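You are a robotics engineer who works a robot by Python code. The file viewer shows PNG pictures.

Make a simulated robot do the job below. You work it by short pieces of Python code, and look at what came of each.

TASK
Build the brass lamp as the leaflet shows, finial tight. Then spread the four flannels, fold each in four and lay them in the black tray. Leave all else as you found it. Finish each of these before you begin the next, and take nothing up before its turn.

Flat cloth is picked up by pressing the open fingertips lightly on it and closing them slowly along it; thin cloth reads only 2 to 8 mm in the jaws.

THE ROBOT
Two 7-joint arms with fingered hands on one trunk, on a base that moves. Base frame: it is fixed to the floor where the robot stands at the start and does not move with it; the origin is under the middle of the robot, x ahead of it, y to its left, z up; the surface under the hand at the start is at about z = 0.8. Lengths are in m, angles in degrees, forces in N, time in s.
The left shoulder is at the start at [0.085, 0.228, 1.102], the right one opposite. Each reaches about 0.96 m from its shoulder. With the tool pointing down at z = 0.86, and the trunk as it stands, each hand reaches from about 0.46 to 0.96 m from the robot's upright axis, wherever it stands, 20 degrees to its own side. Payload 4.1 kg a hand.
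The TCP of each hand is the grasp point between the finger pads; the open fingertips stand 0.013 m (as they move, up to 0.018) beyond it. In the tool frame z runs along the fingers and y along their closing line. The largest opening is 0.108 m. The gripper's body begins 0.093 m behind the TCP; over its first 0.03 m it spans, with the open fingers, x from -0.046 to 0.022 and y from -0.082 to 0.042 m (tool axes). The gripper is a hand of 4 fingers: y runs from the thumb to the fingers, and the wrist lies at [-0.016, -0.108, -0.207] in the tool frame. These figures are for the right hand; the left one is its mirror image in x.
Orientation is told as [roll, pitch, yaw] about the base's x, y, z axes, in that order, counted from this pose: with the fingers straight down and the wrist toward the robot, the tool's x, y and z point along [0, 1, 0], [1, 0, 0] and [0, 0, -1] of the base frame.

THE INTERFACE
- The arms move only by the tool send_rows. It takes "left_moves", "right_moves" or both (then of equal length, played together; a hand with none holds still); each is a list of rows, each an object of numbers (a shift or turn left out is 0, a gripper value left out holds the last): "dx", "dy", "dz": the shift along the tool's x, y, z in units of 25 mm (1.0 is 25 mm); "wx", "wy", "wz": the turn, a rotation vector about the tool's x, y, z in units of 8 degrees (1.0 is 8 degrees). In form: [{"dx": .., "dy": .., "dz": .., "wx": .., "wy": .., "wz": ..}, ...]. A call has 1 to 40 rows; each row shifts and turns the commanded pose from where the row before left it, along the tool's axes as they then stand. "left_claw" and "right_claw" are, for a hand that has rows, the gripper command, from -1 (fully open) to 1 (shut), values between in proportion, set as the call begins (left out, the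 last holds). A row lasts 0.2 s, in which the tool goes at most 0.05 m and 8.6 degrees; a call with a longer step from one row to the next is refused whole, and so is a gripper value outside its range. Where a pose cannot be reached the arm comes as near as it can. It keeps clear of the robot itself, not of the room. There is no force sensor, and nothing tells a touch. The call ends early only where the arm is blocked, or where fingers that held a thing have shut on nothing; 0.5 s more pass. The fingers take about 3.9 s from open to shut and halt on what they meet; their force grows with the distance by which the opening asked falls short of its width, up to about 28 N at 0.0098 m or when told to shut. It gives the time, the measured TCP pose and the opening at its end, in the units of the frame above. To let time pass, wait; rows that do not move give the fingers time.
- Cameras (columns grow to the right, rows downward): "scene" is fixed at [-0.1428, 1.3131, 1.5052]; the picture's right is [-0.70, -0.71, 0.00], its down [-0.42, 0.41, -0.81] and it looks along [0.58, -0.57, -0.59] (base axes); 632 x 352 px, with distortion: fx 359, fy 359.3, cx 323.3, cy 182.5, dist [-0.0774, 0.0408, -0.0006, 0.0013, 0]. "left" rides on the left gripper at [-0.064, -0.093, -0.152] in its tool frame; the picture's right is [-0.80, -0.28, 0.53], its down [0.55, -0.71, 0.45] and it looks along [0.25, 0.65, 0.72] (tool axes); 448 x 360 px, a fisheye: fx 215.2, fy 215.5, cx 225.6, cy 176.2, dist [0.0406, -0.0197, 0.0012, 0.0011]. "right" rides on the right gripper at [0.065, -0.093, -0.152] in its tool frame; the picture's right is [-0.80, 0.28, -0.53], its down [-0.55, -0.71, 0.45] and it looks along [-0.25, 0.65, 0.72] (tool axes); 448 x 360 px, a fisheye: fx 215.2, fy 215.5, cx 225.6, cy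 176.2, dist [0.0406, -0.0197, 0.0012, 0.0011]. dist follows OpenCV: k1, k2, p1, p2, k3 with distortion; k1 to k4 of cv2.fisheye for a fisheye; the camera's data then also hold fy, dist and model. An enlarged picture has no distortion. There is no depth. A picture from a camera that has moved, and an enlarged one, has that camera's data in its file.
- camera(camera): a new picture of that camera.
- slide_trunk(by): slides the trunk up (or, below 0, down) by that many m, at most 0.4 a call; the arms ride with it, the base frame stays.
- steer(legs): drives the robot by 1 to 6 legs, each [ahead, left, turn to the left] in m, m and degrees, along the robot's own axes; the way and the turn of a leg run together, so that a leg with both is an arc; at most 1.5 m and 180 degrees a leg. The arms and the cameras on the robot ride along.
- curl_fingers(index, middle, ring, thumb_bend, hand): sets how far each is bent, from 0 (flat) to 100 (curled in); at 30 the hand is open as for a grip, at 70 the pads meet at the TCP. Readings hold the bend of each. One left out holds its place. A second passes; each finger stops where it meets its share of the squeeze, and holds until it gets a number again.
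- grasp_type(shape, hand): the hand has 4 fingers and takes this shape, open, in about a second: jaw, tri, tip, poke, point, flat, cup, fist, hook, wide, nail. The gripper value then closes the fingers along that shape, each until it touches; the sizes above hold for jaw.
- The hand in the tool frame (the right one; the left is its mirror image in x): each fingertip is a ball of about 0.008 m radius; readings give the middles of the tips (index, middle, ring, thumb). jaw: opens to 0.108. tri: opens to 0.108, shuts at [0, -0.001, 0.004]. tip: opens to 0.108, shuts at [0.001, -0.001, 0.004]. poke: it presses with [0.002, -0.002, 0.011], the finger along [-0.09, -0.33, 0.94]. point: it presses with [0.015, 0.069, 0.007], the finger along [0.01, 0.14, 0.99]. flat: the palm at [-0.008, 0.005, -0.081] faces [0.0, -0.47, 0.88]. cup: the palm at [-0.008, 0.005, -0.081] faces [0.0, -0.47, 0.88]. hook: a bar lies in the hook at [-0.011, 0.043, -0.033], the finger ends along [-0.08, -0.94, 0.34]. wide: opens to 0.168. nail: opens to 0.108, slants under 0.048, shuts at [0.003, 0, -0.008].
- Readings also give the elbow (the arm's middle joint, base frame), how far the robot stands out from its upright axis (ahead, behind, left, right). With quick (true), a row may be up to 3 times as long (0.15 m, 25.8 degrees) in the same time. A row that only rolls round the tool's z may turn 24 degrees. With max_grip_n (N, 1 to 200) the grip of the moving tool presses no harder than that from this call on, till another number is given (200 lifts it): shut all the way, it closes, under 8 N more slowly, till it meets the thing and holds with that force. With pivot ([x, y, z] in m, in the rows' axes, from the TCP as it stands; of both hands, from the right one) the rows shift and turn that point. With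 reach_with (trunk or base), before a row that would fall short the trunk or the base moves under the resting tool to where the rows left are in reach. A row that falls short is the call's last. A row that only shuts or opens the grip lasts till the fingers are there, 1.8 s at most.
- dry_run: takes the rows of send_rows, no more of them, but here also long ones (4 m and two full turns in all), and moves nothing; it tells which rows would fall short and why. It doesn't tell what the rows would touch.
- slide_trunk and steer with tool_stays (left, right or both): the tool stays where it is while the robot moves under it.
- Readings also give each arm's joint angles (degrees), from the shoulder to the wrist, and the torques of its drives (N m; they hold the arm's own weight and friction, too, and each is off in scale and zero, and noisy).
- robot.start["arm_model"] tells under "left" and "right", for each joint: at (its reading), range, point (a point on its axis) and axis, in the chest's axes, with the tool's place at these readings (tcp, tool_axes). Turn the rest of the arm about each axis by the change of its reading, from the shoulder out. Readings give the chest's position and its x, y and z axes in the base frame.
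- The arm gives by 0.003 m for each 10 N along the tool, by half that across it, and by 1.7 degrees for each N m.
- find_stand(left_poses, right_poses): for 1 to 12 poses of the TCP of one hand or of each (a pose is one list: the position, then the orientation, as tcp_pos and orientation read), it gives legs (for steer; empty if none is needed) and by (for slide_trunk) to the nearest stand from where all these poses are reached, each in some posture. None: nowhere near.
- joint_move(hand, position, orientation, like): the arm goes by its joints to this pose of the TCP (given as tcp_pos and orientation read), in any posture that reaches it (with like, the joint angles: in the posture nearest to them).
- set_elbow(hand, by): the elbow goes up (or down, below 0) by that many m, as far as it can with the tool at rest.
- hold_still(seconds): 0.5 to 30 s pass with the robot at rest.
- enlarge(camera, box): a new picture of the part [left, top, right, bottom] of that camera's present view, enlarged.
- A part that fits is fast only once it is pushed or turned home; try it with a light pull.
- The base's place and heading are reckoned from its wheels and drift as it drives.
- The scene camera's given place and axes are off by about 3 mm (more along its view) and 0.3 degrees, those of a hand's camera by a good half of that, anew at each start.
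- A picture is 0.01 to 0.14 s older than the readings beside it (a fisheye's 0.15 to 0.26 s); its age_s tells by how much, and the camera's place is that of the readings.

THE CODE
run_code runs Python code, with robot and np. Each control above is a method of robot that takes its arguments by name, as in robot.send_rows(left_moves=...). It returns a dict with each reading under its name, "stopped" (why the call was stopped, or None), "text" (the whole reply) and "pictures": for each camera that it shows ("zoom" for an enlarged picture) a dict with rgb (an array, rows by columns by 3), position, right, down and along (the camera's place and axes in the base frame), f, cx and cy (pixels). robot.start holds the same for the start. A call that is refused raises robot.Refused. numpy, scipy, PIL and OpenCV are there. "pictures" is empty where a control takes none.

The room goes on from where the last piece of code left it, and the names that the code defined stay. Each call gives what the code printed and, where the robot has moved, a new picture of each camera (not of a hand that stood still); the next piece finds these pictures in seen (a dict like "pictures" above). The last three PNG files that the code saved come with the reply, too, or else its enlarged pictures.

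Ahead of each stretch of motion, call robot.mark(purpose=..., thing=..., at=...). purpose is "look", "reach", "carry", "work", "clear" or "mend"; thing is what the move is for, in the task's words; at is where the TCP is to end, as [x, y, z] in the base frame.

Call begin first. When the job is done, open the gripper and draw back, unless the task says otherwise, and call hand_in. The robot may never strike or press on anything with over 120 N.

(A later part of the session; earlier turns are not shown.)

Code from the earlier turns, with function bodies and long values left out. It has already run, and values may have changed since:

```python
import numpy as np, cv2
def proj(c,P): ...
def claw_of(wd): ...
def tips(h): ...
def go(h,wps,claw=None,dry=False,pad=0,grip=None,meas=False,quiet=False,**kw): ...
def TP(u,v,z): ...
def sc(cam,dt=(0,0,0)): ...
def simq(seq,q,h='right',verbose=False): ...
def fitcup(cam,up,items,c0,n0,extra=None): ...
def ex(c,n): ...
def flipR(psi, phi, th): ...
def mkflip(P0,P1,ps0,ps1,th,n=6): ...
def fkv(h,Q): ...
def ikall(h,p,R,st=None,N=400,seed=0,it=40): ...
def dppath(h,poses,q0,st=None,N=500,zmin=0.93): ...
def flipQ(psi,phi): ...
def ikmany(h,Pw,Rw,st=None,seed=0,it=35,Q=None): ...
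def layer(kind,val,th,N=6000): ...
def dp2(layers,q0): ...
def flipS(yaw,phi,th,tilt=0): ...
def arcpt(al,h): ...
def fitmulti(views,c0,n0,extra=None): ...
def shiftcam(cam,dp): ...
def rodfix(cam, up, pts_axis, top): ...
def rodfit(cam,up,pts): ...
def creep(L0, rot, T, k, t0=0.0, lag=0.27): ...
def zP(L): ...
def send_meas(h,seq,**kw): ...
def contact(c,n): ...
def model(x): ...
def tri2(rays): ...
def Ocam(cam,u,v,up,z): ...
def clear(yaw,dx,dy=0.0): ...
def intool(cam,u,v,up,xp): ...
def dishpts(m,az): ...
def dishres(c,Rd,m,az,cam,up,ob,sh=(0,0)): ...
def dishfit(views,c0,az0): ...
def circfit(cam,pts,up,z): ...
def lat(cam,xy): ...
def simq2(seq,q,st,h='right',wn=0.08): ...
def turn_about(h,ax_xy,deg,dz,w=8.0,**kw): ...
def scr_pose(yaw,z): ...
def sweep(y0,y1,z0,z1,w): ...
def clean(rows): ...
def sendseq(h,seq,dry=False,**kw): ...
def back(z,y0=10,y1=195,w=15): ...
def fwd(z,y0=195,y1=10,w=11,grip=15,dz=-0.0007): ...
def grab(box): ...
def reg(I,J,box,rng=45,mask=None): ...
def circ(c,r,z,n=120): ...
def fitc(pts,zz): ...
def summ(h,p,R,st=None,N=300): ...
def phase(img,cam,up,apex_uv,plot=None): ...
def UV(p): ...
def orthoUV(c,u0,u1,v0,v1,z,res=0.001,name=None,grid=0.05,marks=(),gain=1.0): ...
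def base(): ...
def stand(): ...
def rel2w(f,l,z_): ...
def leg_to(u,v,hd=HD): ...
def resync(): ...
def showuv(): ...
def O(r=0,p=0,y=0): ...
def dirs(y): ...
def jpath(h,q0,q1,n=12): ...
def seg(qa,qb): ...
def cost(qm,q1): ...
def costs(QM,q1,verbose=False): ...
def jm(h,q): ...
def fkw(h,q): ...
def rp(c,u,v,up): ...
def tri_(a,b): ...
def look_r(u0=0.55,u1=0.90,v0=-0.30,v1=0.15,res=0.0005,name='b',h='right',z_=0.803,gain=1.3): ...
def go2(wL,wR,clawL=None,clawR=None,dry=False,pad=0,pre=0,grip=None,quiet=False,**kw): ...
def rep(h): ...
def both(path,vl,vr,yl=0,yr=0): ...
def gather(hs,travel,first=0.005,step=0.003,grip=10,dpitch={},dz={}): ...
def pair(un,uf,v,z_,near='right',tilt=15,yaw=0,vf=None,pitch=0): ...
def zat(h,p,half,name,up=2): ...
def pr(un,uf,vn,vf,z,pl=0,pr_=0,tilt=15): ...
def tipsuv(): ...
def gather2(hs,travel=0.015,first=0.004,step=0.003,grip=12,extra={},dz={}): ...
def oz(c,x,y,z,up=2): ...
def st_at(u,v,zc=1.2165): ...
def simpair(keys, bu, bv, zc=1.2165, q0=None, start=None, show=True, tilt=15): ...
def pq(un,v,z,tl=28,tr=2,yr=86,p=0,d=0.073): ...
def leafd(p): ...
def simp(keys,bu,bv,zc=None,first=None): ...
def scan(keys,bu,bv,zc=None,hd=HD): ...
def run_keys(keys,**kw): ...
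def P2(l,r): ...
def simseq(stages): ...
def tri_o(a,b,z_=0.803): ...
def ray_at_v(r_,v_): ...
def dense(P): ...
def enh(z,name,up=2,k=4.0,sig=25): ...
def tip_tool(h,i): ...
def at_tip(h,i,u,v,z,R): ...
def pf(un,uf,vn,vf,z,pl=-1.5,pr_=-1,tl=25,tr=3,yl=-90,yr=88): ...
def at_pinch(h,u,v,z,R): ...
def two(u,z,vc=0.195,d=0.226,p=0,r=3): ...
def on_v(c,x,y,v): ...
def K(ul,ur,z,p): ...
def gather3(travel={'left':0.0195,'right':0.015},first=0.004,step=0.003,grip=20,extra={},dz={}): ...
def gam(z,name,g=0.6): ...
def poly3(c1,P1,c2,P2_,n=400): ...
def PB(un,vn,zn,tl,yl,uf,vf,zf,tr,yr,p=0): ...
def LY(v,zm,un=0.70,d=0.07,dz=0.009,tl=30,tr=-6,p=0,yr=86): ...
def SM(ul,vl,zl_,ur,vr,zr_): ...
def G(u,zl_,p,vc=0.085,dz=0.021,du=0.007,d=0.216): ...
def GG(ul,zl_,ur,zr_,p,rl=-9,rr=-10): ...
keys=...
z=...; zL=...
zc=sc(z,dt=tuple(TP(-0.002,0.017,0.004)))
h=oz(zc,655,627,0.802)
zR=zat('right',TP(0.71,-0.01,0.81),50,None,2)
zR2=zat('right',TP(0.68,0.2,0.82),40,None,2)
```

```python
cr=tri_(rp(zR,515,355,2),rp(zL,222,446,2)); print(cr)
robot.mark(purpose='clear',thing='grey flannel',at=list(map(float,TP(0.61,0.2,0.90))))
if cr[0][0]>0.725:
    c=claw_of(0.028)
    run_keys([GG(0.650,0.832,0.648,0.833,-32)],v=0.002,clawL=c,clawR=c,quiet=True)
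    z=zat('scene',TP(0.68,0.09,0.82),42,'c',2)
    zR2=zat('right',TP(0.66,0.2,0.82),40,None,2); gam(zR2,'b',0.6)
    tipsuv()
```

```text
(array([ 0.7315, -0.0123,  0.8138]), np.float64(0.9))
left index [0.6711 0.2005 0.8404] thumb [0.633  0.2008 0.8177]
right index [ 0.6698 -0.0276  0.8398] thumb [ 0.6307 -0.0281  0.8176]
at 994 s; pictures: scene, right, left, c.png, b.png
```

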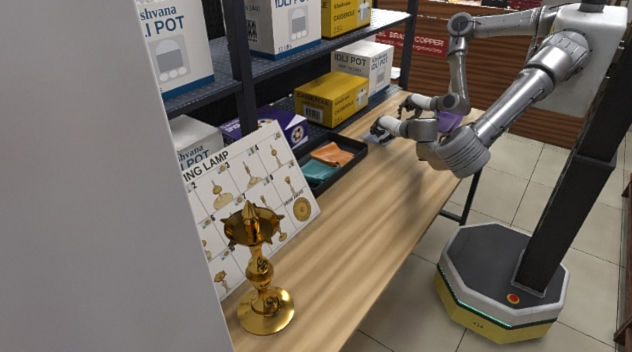

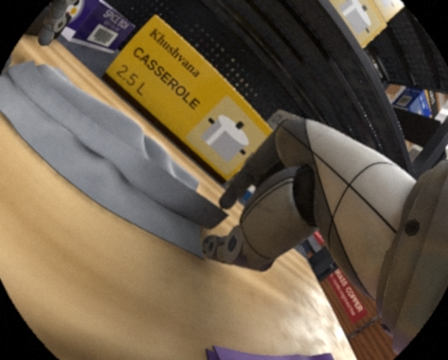

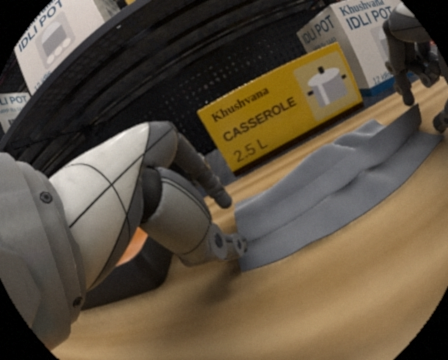

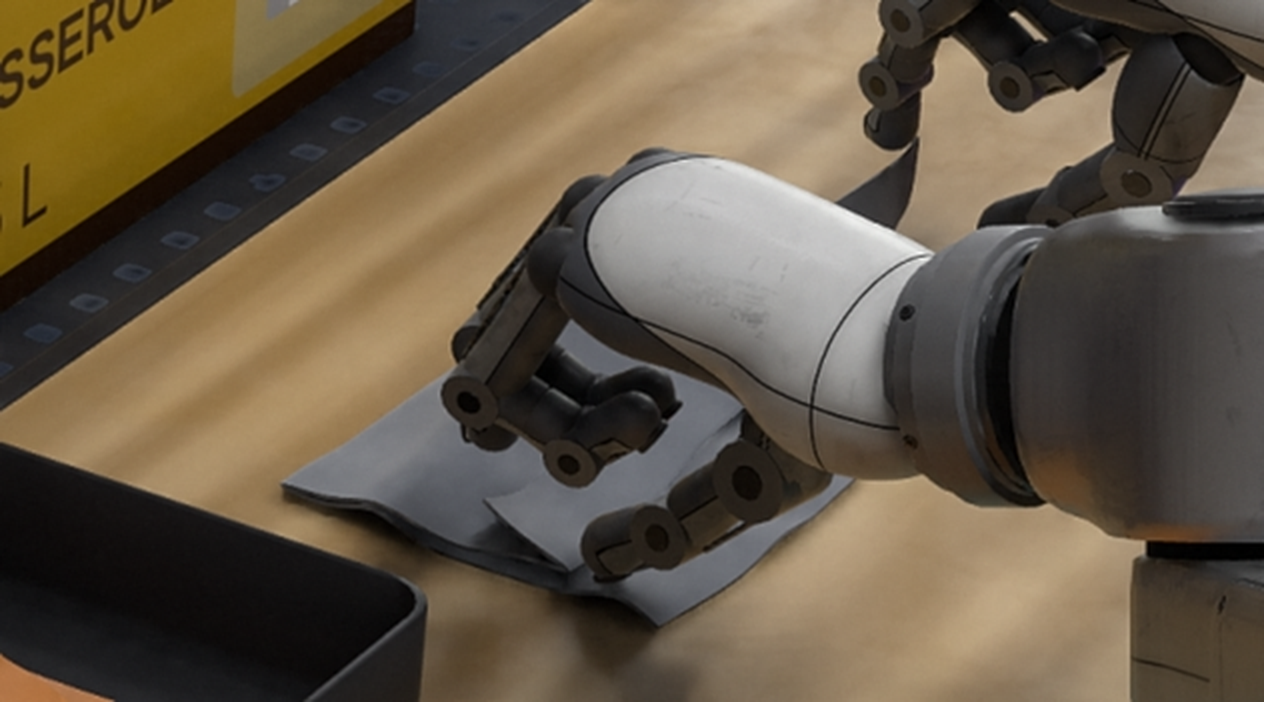

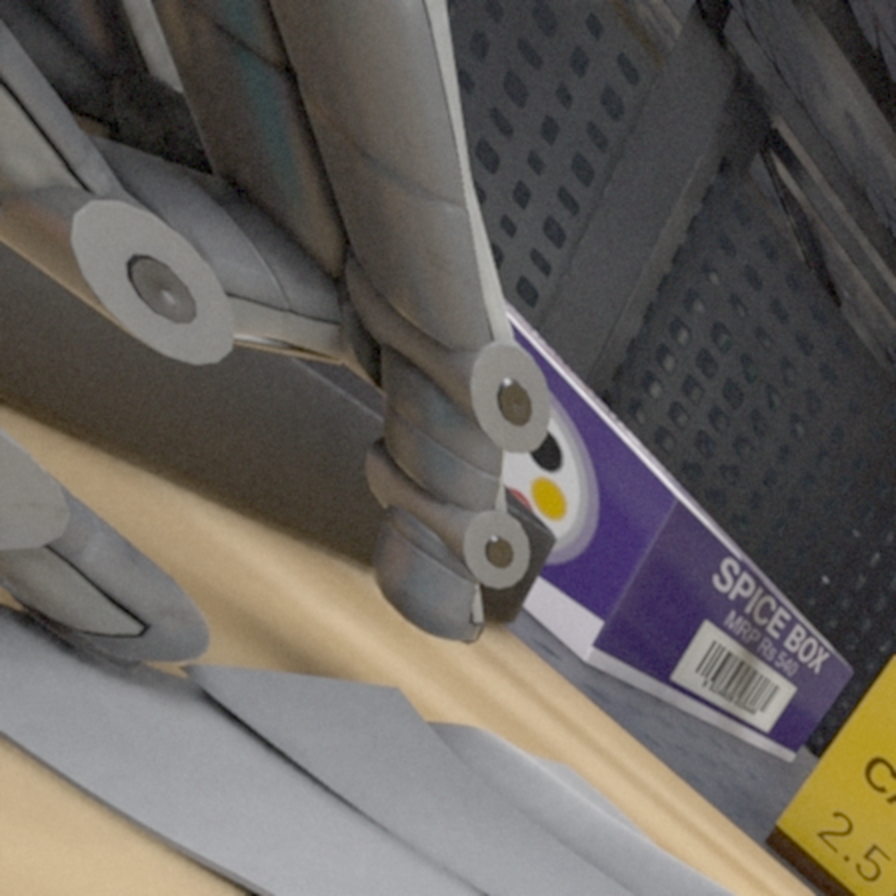

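```python
zc=sc(z,dt=tuple(TP(-0.004,0.020,0.004)))
print('left corner',tri_(rp(zc,484,498,2),rp(zR2,400,687,2)),'fold',tri_(rp(zc,570,571,2),rp(zR2,187,667,2)))
zL=zat('left',TP(0.67,0.04,0.815),75,None,2); gam(zL,'a',0.7)
zR=zat('right',TP(0.67,0.06,0.815),100,None,2); gam(zR,'b',0.7)
```

```text
left corner (array([0.6726, 0.2032, 0.8204]), np.float64(1.1)) fold (array([0.6435, 0.2061, 0.8095]), np.float64(0.5))
at 994 s; pictures: a.png, b.png
```

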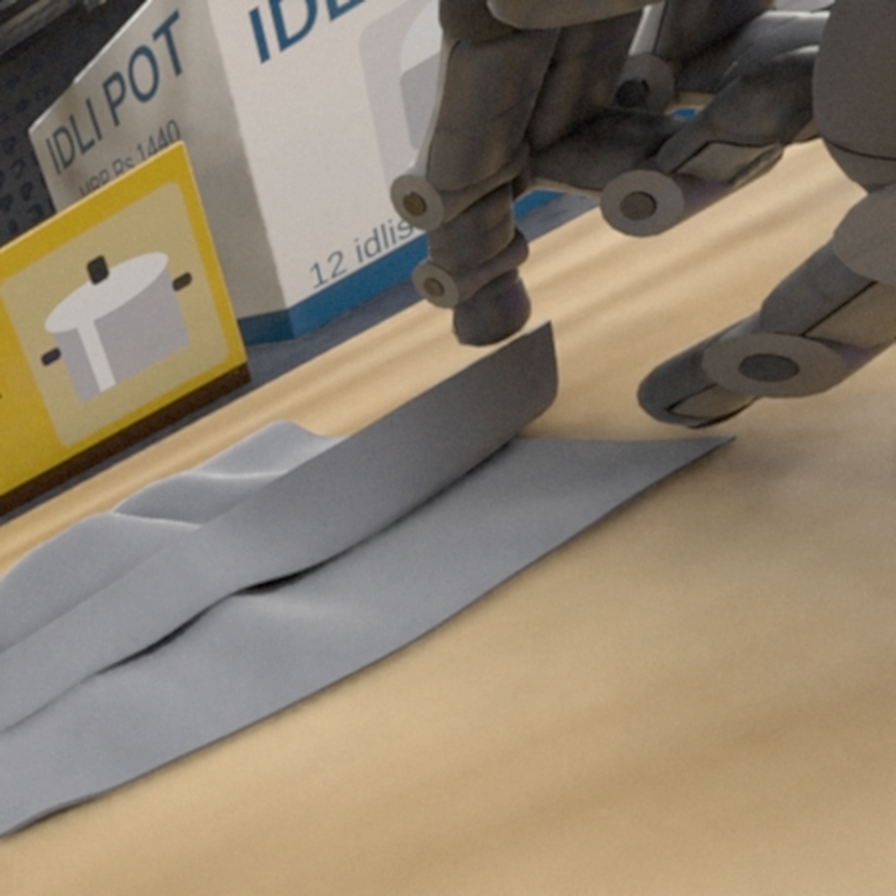

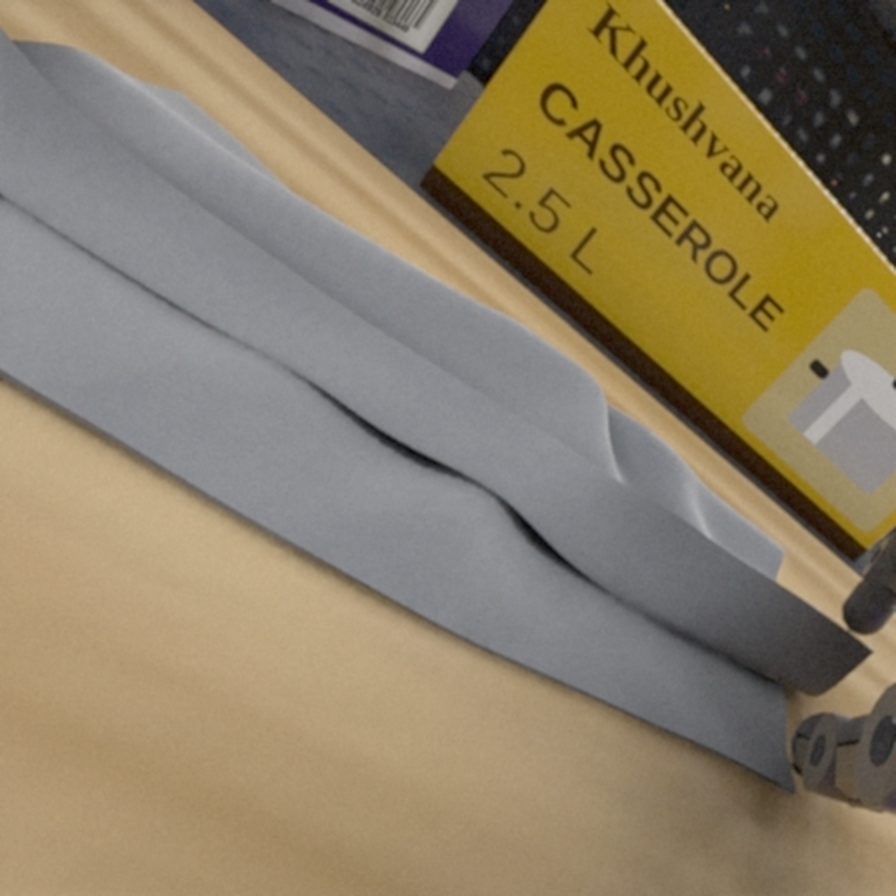

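```python
for e,f in [((30,65),(0,197)),((130,160),(90,255)),((250,260),(200,325)),((400,360),(350,405)),((560,440),(500,500)),((700,535),(620,600)),((870,652),(815,692))]:
    F=oz(zR,*f,0.807); o=rp(zR,*e,2); best=None
    for t in np.arange(0.1,0.4,0.0005):
        X=UV(o[0]+t*o[1]); d=np.hypot(X[0]-F[0],X[2]-0.807)
        if X[2]>0.805 and abs(d-0.032)<0.0004: best=X
    print('fold',F,'edge',None if best is None else np.round(best,3))
```

```text
fold [0.6388 0.1646 0.807 ] edge [0.67  0.192 0.816]
fold [0.6397 0.1515 0.807 ] edge [0.672 0.173 0.811]
fold [0.6412 0.1337 0.807 ] edge [0.673 0.148 0.808]
fold [0.6487 0.1084 0.807 ] edge [0.681 0.115 0.807]
fold [0.6525 0.0731 0.807 ] edge [0.684 0.074 0.816]
fold [0.6465 0.0356 0.807 ] edge [0.674 0.027 0.823]
fold [ 0.6684 -0.0363  0.807 ] edge [ 0.699 -0.057  0.818]
at 994 s; pictures: none, as the robot has not moved
```

```python
def IX(ul,zl_,ur,zr_,p,vl=0.196,vr=-0.008): return at_tip('left',0,ul,vl,zl_,O(-6,p,0)),at_tip('right',0,ur,vr,zr_,O(2,p,0))
k_a=[IX(0.692,0.838,0.69,0.842,-14),IX(0.694,0.8165,0.686,0.821,3)]
k_b=[IX(0.66,0.8168,0.655,0.821,4),IX(0.64,0.819,0.635,0.82,4),IX(0.615,0.8175,0.61,0.8175,4),IX(0.61,0.86,0.605,0.86,4)]
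if run_keys(k_a+k_b,v=0.012,w=6,blend=0.004,dry=True):
    robot.mark(purpose='work',thing='grey flannel',at=list(map(float,k_b[-1][0][0])))
    run_keys(k_a,v=0.012,w=6,blend=0.004,quiet=True); tipsuv()
    run_keys(k_b,v=0.009,w=6,blend=0.004,quiet=True); tipsuv()
    zl=look_r(0.54,0.80,-0.08,0.24,0.0005,'a','left',gain=1.5)
    zr=look_r(0.54,0.80,-0.08,0.24,0.0005,'b','right',gain=1.5)
    z=zat('scene',TP(0.68,0.09,0.82),42,'c',2)
```

```text
18 rows: every row is in reach
left index [0.6949 0.1982 0.8171] thumb [0.6507 0.1986 0.8205]
right index [ 0.6861 -0.0076  0.8193] thumb [ 0.6414 -0.0084  0.8233]
left index [0.6112 0.198  0.8609] thumb [0.567  0.1984 0.8647]
right index [ 0.6044 -0.008   0.8585] thumb [ 0.5597 -0.0087  0.8634]
at 1000 s; pictures: scene, right, left, a.png, b.png, c.png
```

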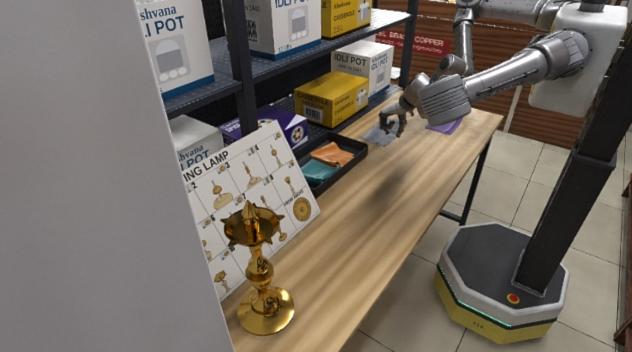

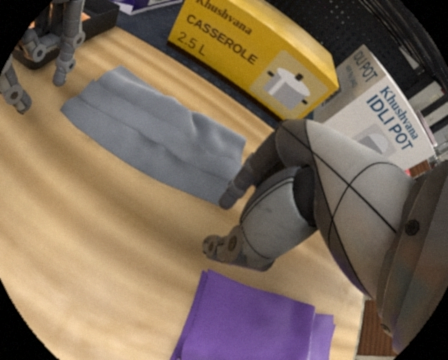

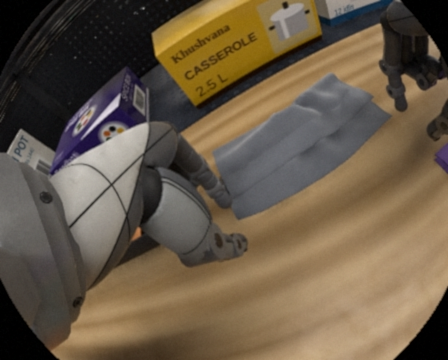

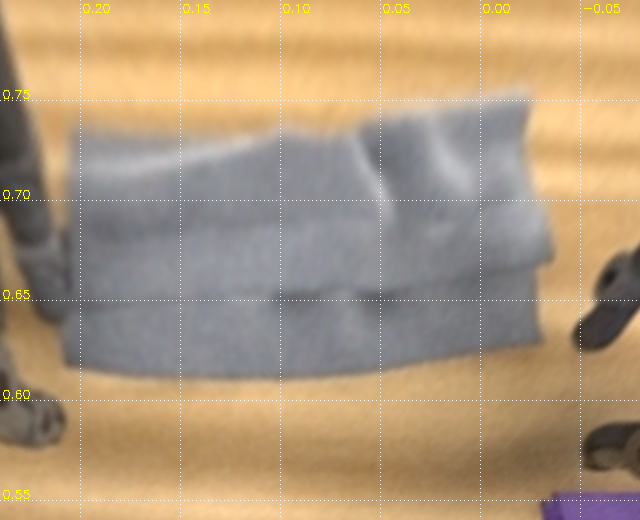

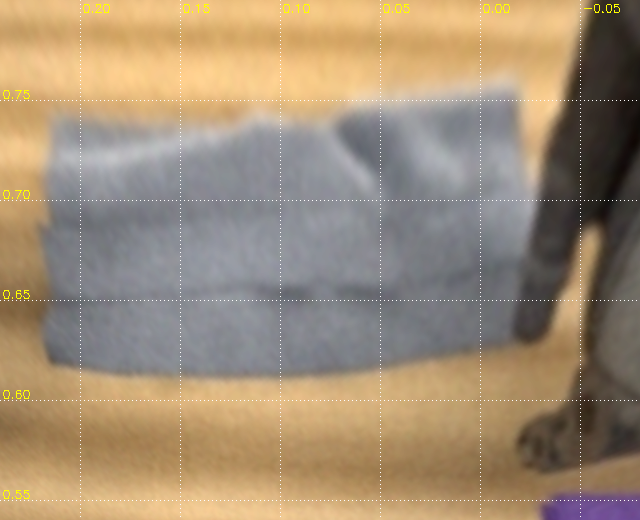

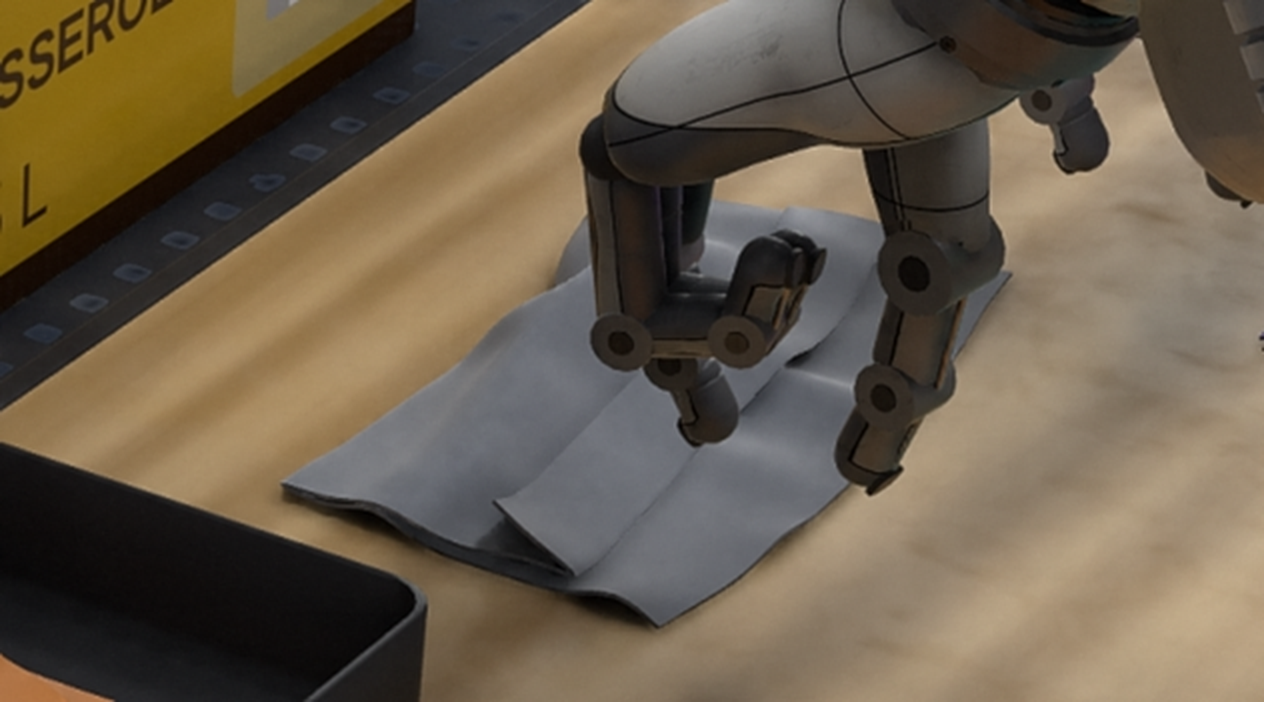

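```python
showuv()
```

```text
t 999.6 base [ 0.0674 -0.0601] 10.8 chest z 1.2216
  left [0.5901 0.1988 0.8661] [-5.9  3.7 -0.2] w 0.0277 q [ 47  75 -80 134  24 -60  92] el [0.33 0.52 1.17]
  right [ 0.5823 -0.0078  0.8648] [2.  4.  0.1] w 0.0276 q [  91   27 -112  122   39  -73  133] el [ 0.54 -0.32  1.25]
at 1000 s; pictures: none, as the robot has not moved
```

```python
zl=zat('left',TP(0.68,0.13,0.81),110,'a')
zr=zat('right',TP(0.68,0.05,0.81),110,'b')
zs=zat('scene',TP(0.6,0.05,0.81),70,'c')
tipsuv()
```

```text
left index [0.6112 0.198  0.8609] thumb [0.567  0.1984 0.8647]
right index [ 0.6044 -0.008   0.8585] thumb [ 0.5597 -0.0087  0.8634]
at 1000 s; pictures: a.png, b.png, c.png
```

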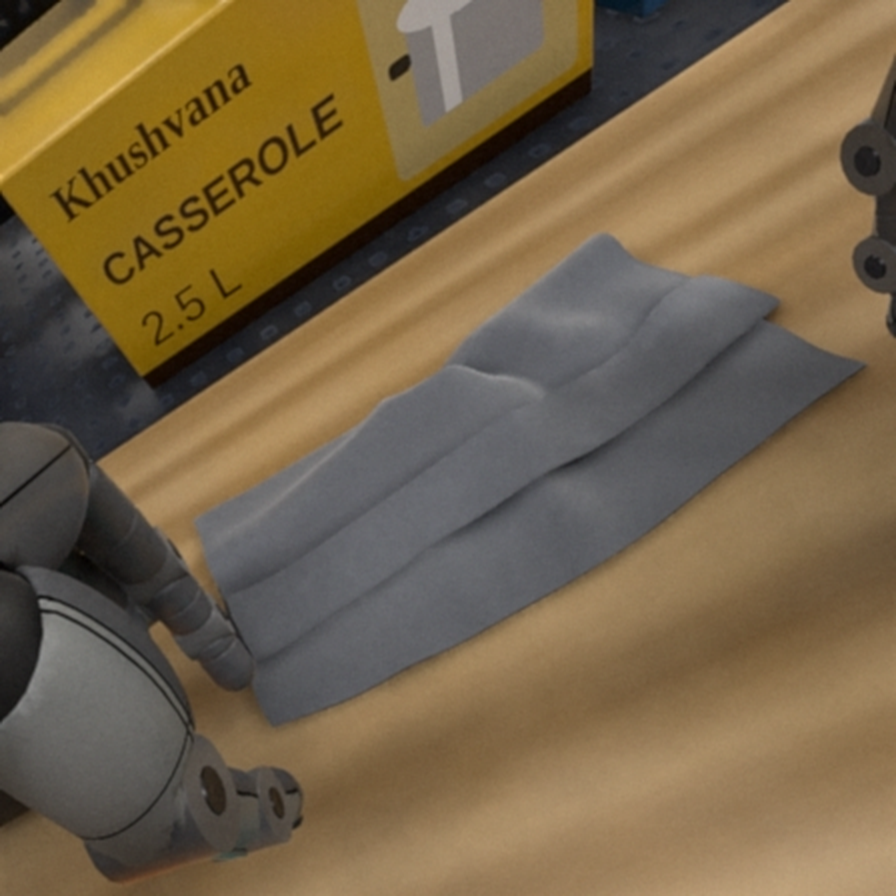

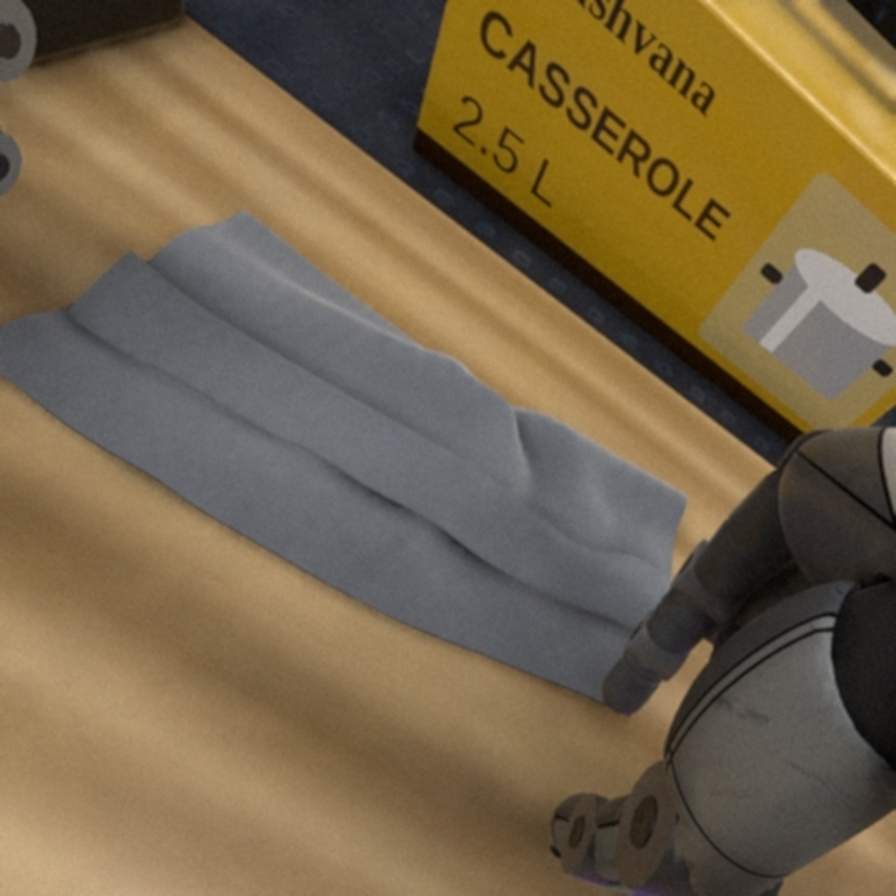

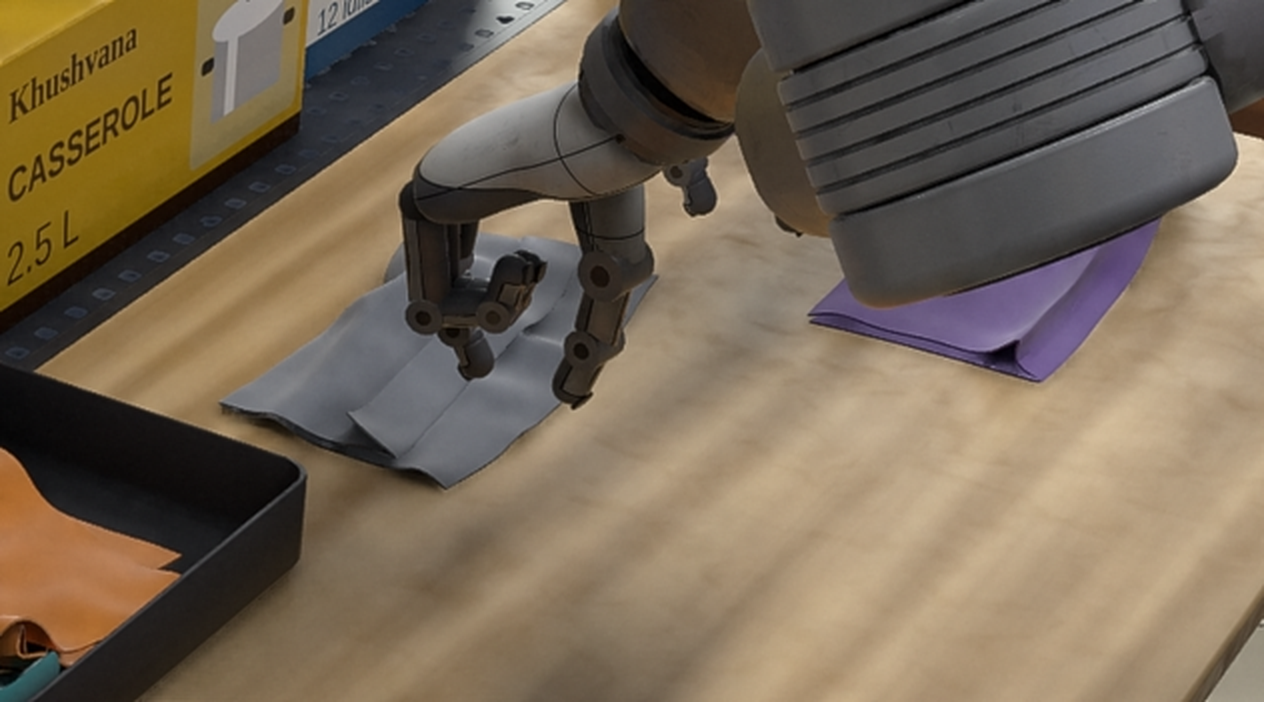

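```python
zs=zat('scene',TP(0.675,0.2,0.81),26,'c'); gam(zs,'c',0.7)
zl=zat('left',TP(0.68,0.17,0.81),55,'a'); 
zr=zat('right',TP(0.68,0.18,0.81),45,'b')
print(zs['rgb'].shape, zl['rgb'].shape)
```

```text
(351, 632, 3) (448, 448, 3)
at 1000 s; pictures: c.png, a.png, b.png
```

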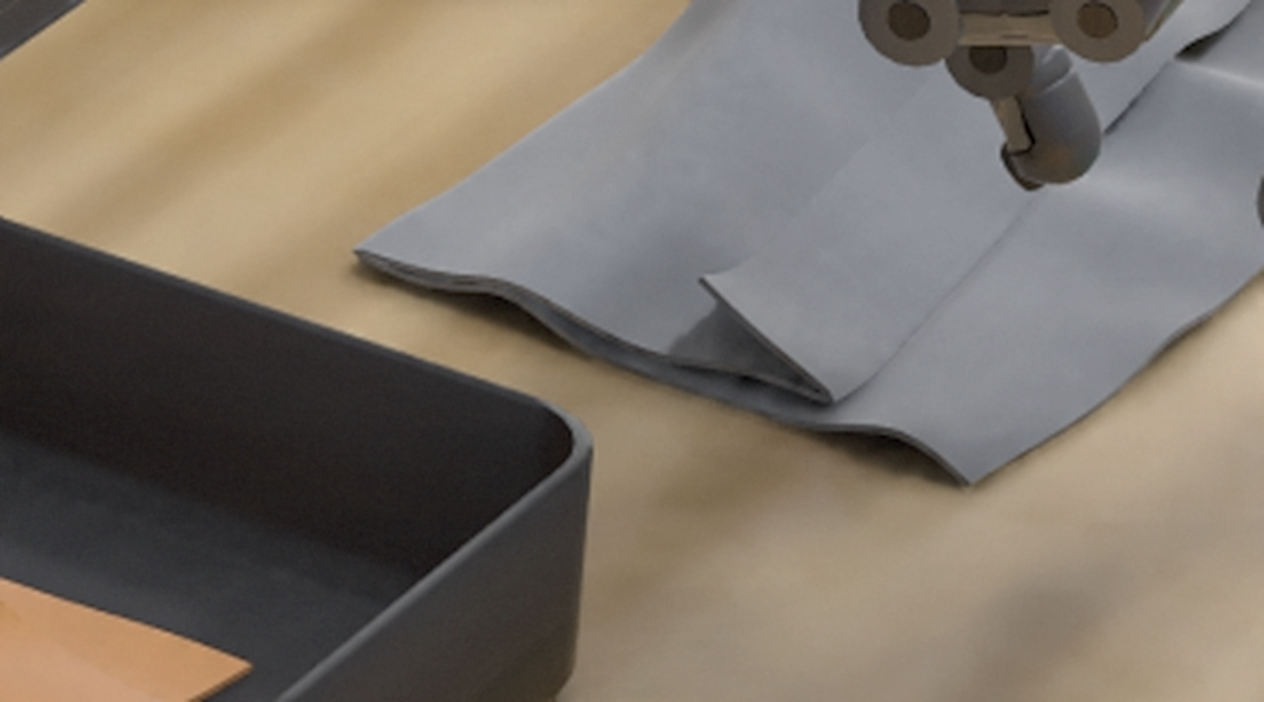

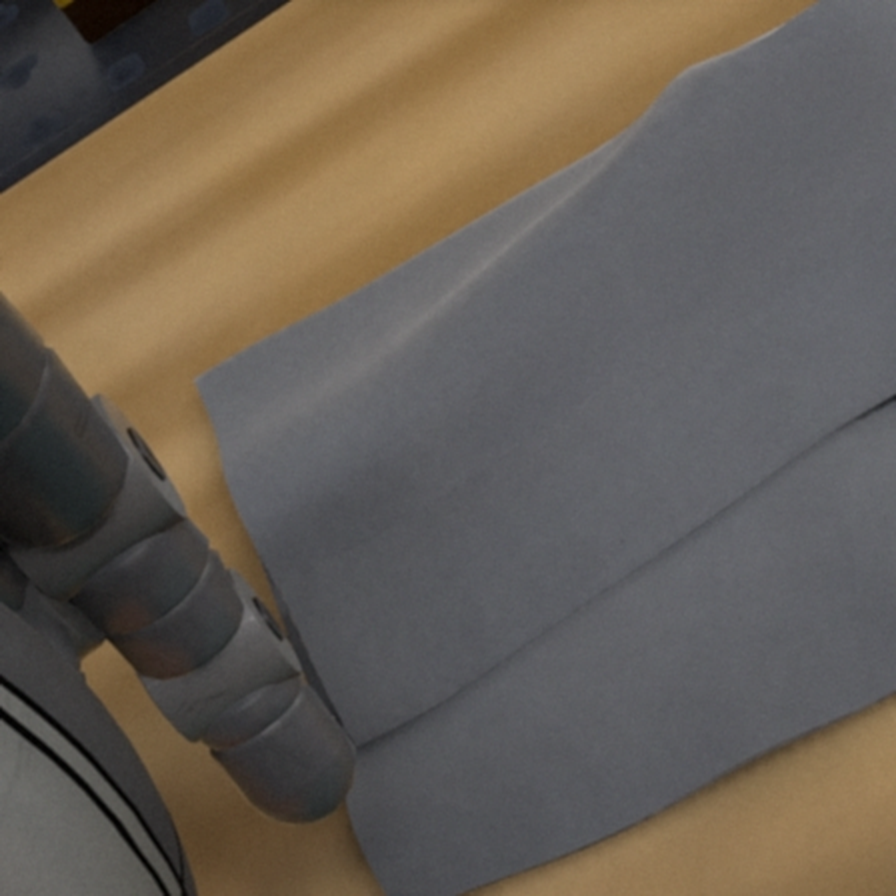

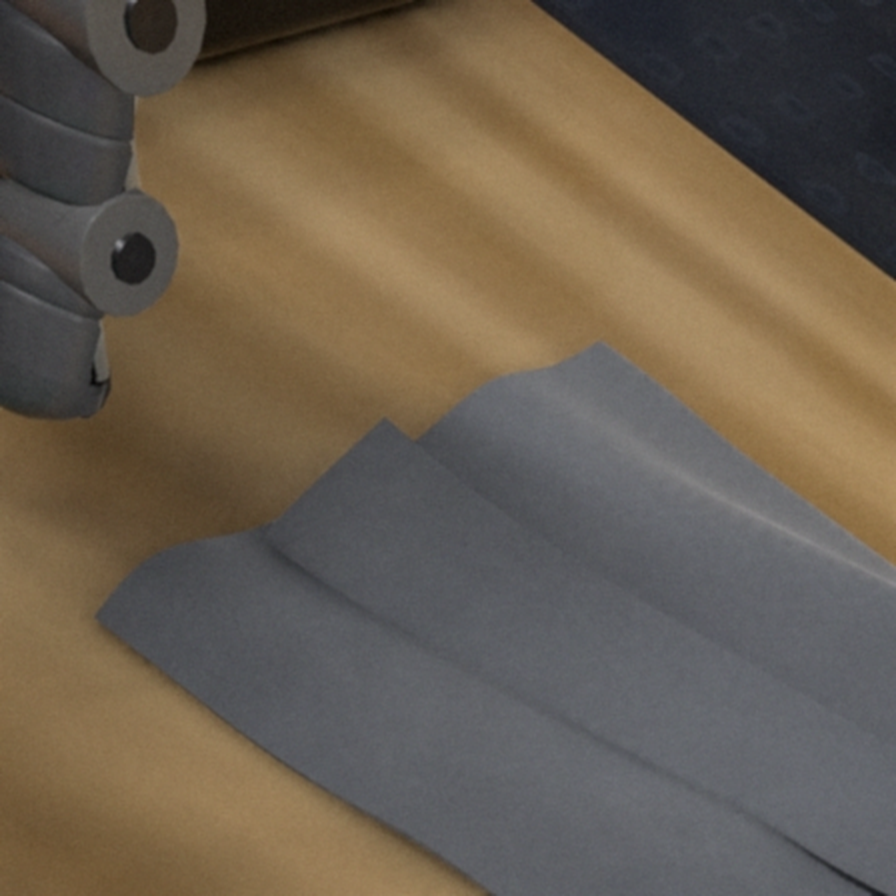

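```python
S=sc(zs,dt=tuple(TP(-0.004,0.020,0.004)))
for n,(a,b) in dict(flap=((703,277),(386,419)),hinge=((832,402),(268,530)),hem=((970,484),(96,617)),crease=((356,250),(603,342))).items():
    print(n,tri_(rp(S,*a,2),rp(zr,*b,2)))
print('hinge L/R',tri_(rp(zl,358,748,2),rp(zr,268,530,2)),'crease',tri_(rp(zl,197,380,2),rp(zr,603,342,2)))
print('flap L/R',tri_(rp(zl,277,580,2),rp(zr,386,419,2)))
for p in (4,10,16):
    print('pitch',p); simseq([(0.0674,-0.0601,[(at_tip('left',0,0.682,0.199,0.8145,O(-6,p,0)),at_tip('right',0,0.71,0.0,0.8145,O(2,p,0)))])])
print(tip_tool('left',0),tip_tool('left',3),tip_tool('right',0),tip_tool('right',3))
```

```text
flap (array([0.6697, 0.2046, 0.8232]), np.float64(0.9))
hinge (array([0.6436, 0.2069, 0.81  ]), np.float64(1.9))
hem (array([0.6147, 0.2114, 0.8059]), np.float64(1.2))
crease (array([0.7338, 0.2081, 0.8093]), np.float64(1.1))
hinge L/R (array([0.6359, 0.1993, 0.8211]), np.float64(2.1)) crease (array([0.7223, 0.2011, 0.8184]), np.float64(2.2))
flap L/R (array([0.6624, 0.1985, 0.8311]), np.float64(1.4))
pitch 4
base 0.0674 -0.0601
   left [0.661 0.2   0.82 ] e 0.000 m 12 q [ 45.  66. -76. 117.  28. -54.  84.] el [0.36 0.49 1.13] wr [0.57 0.24 1.03]
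   right [0.688 0.    0.821] e 0.000 m 25 q [ 73.  24. -95.  98.  36. -72. 106.] el [ 0.53 -0.34  1.13] wr [ 0.59 -0.02  1.03]
pitch 10
base 0.0674 -0.0601
   left [0.662 0.2   0.822] e 0.000 m 12 q [ 49.  66. -77. 116.  39. -55.  79.] el [0.37 0.48 1.14] wr [0.59 0.24 1.04]
   right [0.689 0.    0.823] e 0.000 m 25 q [ 75.  24. -95.  96.  46. -69. 102.] el [ 0.53 -0.34  1.15] wr [ 0.62 -0.02  1.04]
pitch 16
base 0.0674 -0.0601
   left [0.662 0.2   0.824] e 0.000 m 13 q [ 54.  65. -78. 113.  50. -57.  74.] el [0.39 0.47 1.16] wr [0.61 0.24 1.05]
   right [0.69  0.    0.825] e 0.000 m 25 q [ 77.  23. -94.  93.  55. -67.  97.] el [ 0.54 -0.33  1.16] wr [ 0.64 -0.02  1.05]
[-0.0003  0.0214  0.0039] [-0.0002 -0.023   0.0029] [-0.0004  0.0224  0.0047] [-0.001  -0.0225  0.0029]
at 1000 s; pictures: none, as the robot has not moved
```

```python
print('crease L',oz(zl,197,380,0.805),'R',oz(zr,603,342,0.805),'S',oz(S,356,250,0.805))
print('hinge L',oz(zl,358,748,0.807),'R',oz(zr,268,530,0.807),'S',oz(S,832,402,0.807))
print('flap L',oz(zl,277,580,0.820),'R',oz(zr,386,419,0.820),'S',oz(S,703,277,0.820))
print('hem R',oz(zr,96,617,0.802),'S',oz(S,970,484,0.802))
enh(zl,'a',k=6)
# where does the index tip project in the left cam?
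t=tips('left'); print((proj(zl,[t[0]])[0]+0.5)*2, (proj(S,[t[0]])[0]+0.5)*2)
```

```text
crease L [0.7326 0.2042 0.805 ] R [0.7401 0.2117 0.805 ] S [0.7363 0.2025 0.805 ]
hinge L [0.642  0.2026 0.807 ] R [0.6479 0.21   0.807 ] S [0.6436 0.2037 0.807 ]
flap L [0.6693 0.2011 0.82  ] R [0.6736 0.2074 0.82  ] S [0.6711 0.2004 0.82  ]
hem R [0.6182 0.2148 0.802 ] S [0.6161 0.2061 0.802 ]
[297.1109 769.2864] [1058.1149  153.7053]
at 1000 s; pictures: a.png
```

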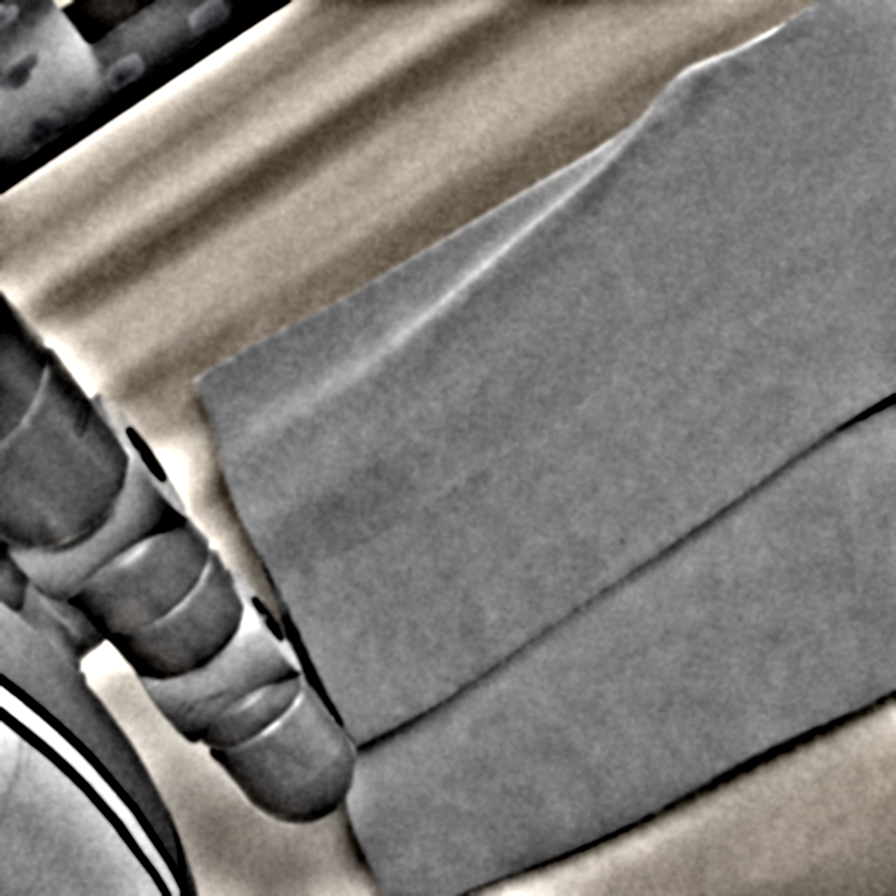

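```python
RL=O(-6,12,0); RR=O(2,12,0)
robot.mark(purpose='mend',thing='grey flannel: turn the folded-back edge forward',at=list(at_tip('left',0,0.684,0.194,0.813,RL)[0]))
keys=[SM(0.688,0.194,0.845,0.70,0.0,0.858),SM(0.685,0.194,0.8130,0.712,0.0,0.850)]
run_keys(keys,v=0.02,blend=0.012,quiet=True); tipsuv()
zs=zat('scene',TP(0.665,0.2,0.815),26,'c'); gam(zs,'c',0.7)
zl=zat('left',TP(0.67,0.18,0.81),75,'a'); 
zr=zat('right',TP(0.67,0.18,0.815),45,'b')
```

```text
left index [0.6858 0.1963 0.8136] thumb [0.6426 0.1966 0.8238]
right index [0.7119 0.0009 0.849 ] thumb [0.6684 0.0002 0.86  ]
at 1001 s; pictures: scene, right, left, c.png, a.png, b.png
```

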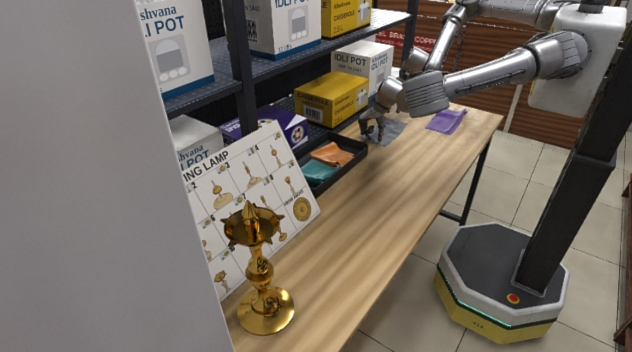

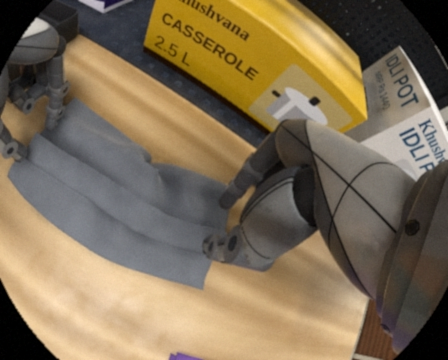

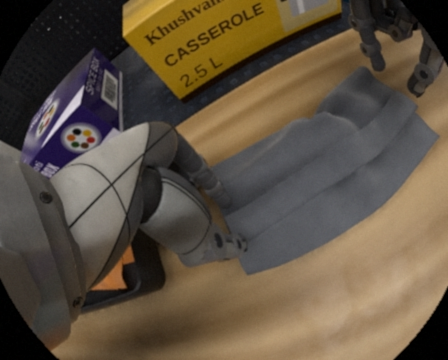

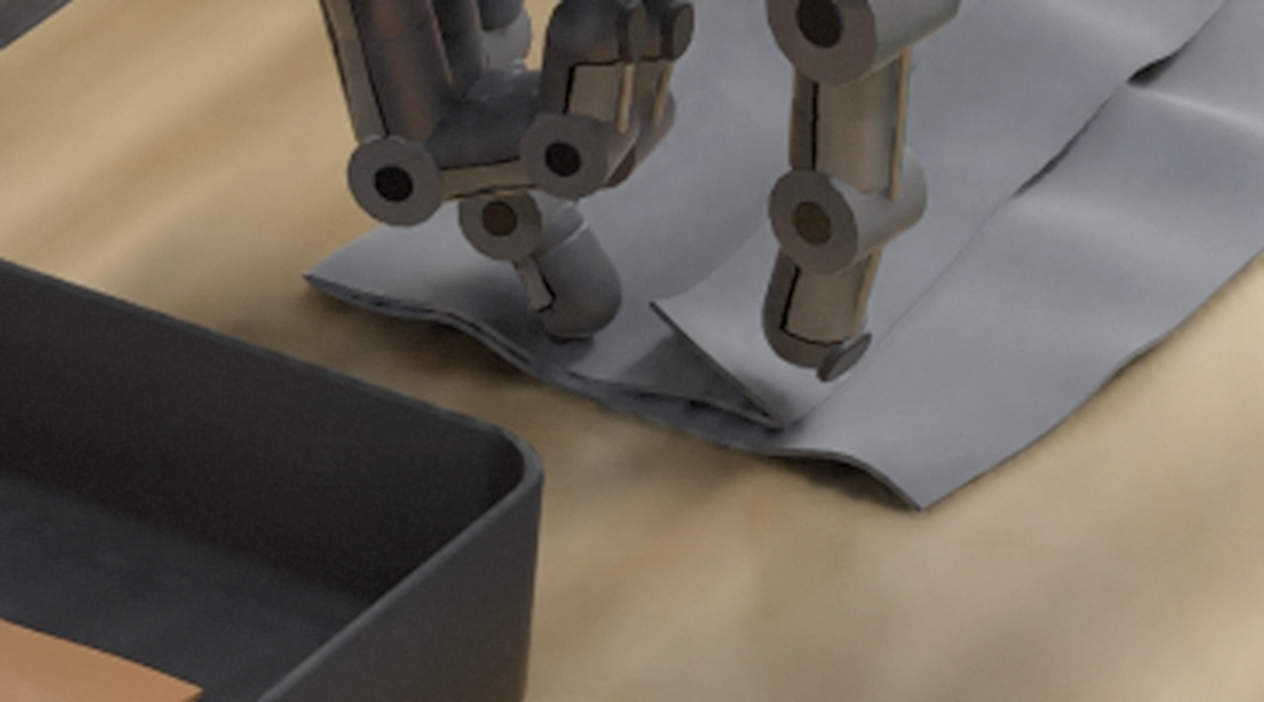

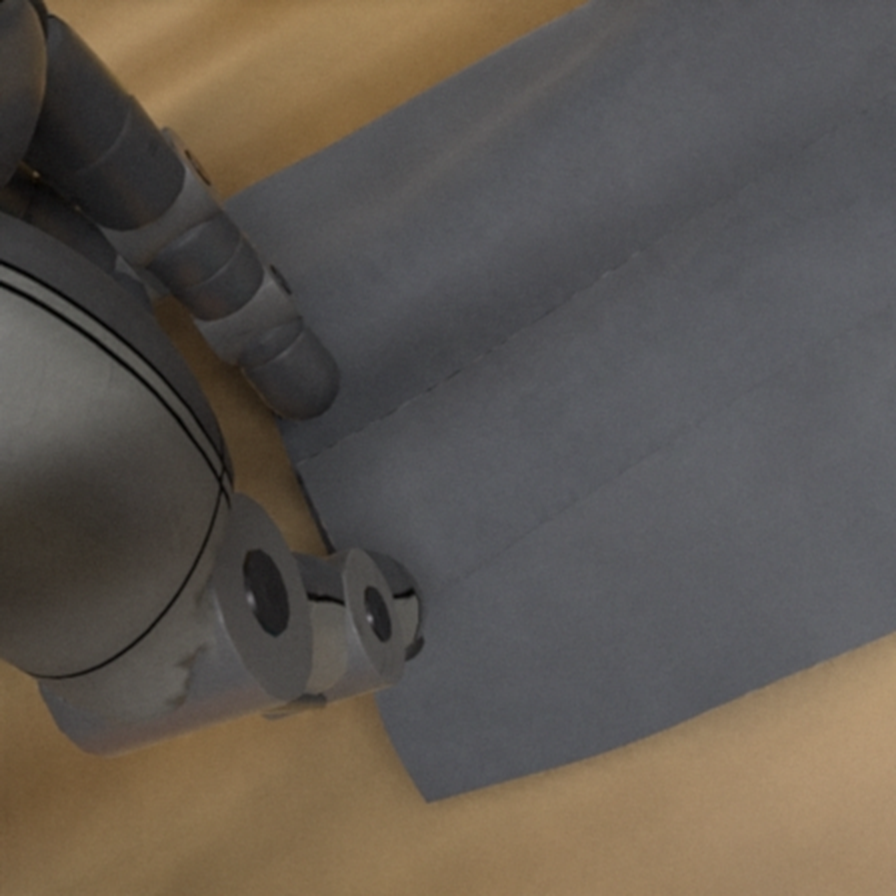

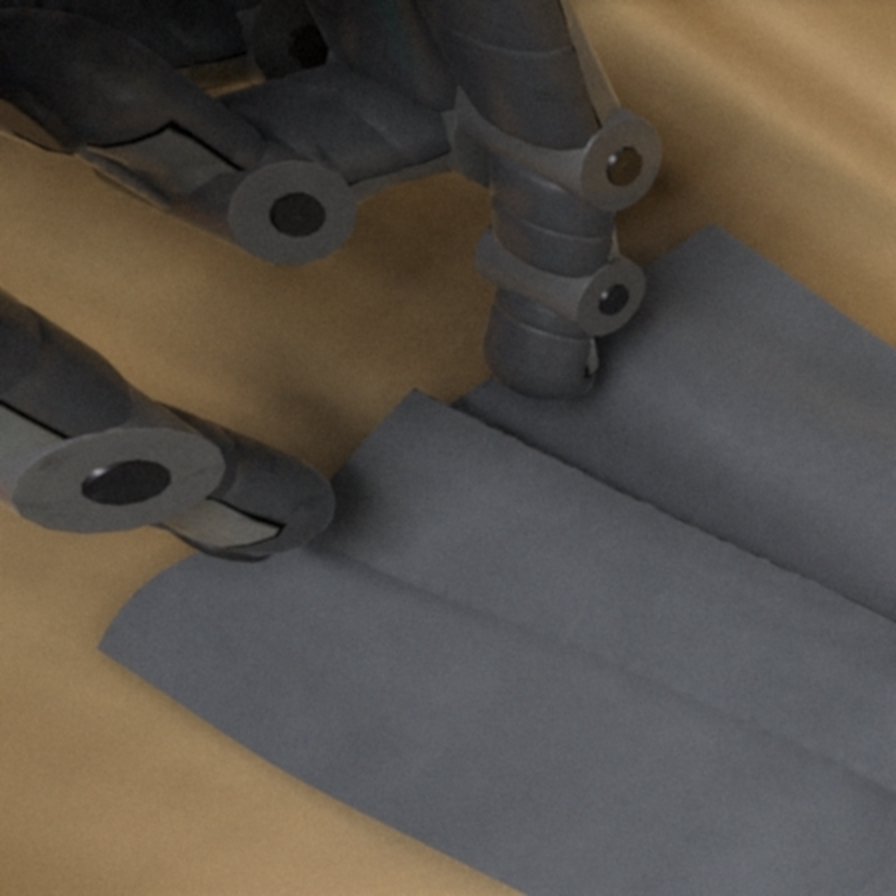

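```python
robot.mark(purpose='mend',thing='grey flannel: turn the folded-back edge forward',at=list(at_tip('left',0,0.664,0.193,0.816,RL)[0]))
go('left',[at_tip('left',0,0.672,0.1935,0.8137,RL),at_tip('left',0,0.664,0.193,0.816,RL)],v=0.006,blend=0.003,quiet=True); tipsuv()
zs=zat('scene',TP(0.665,0.2,0.815),26,'c'); gam(zs,'c',0.7)
zl=zat('left',TP(0.67,0.14,0.81),95,'a'); 
zr=zat('right',TP(0.67,0.18,0.815),45,'b')
```

```text
err mm [0.4 2.1 0.7] deg [-0.08 -0.12  0.02] torq [17.09, 11.27, 9.26, 2.73, -0.97, 0.41, -0.11]
left index [0.6648 0.195  0.8167] thumb [0.6215 0.1952 0.8268]
right index [0.7118 0.0002 0.8487] thumb [ 0.6682 -0.0006  0.8597]
at 1003 s; pictures: scene, left, c.png, a.png, b.png
```

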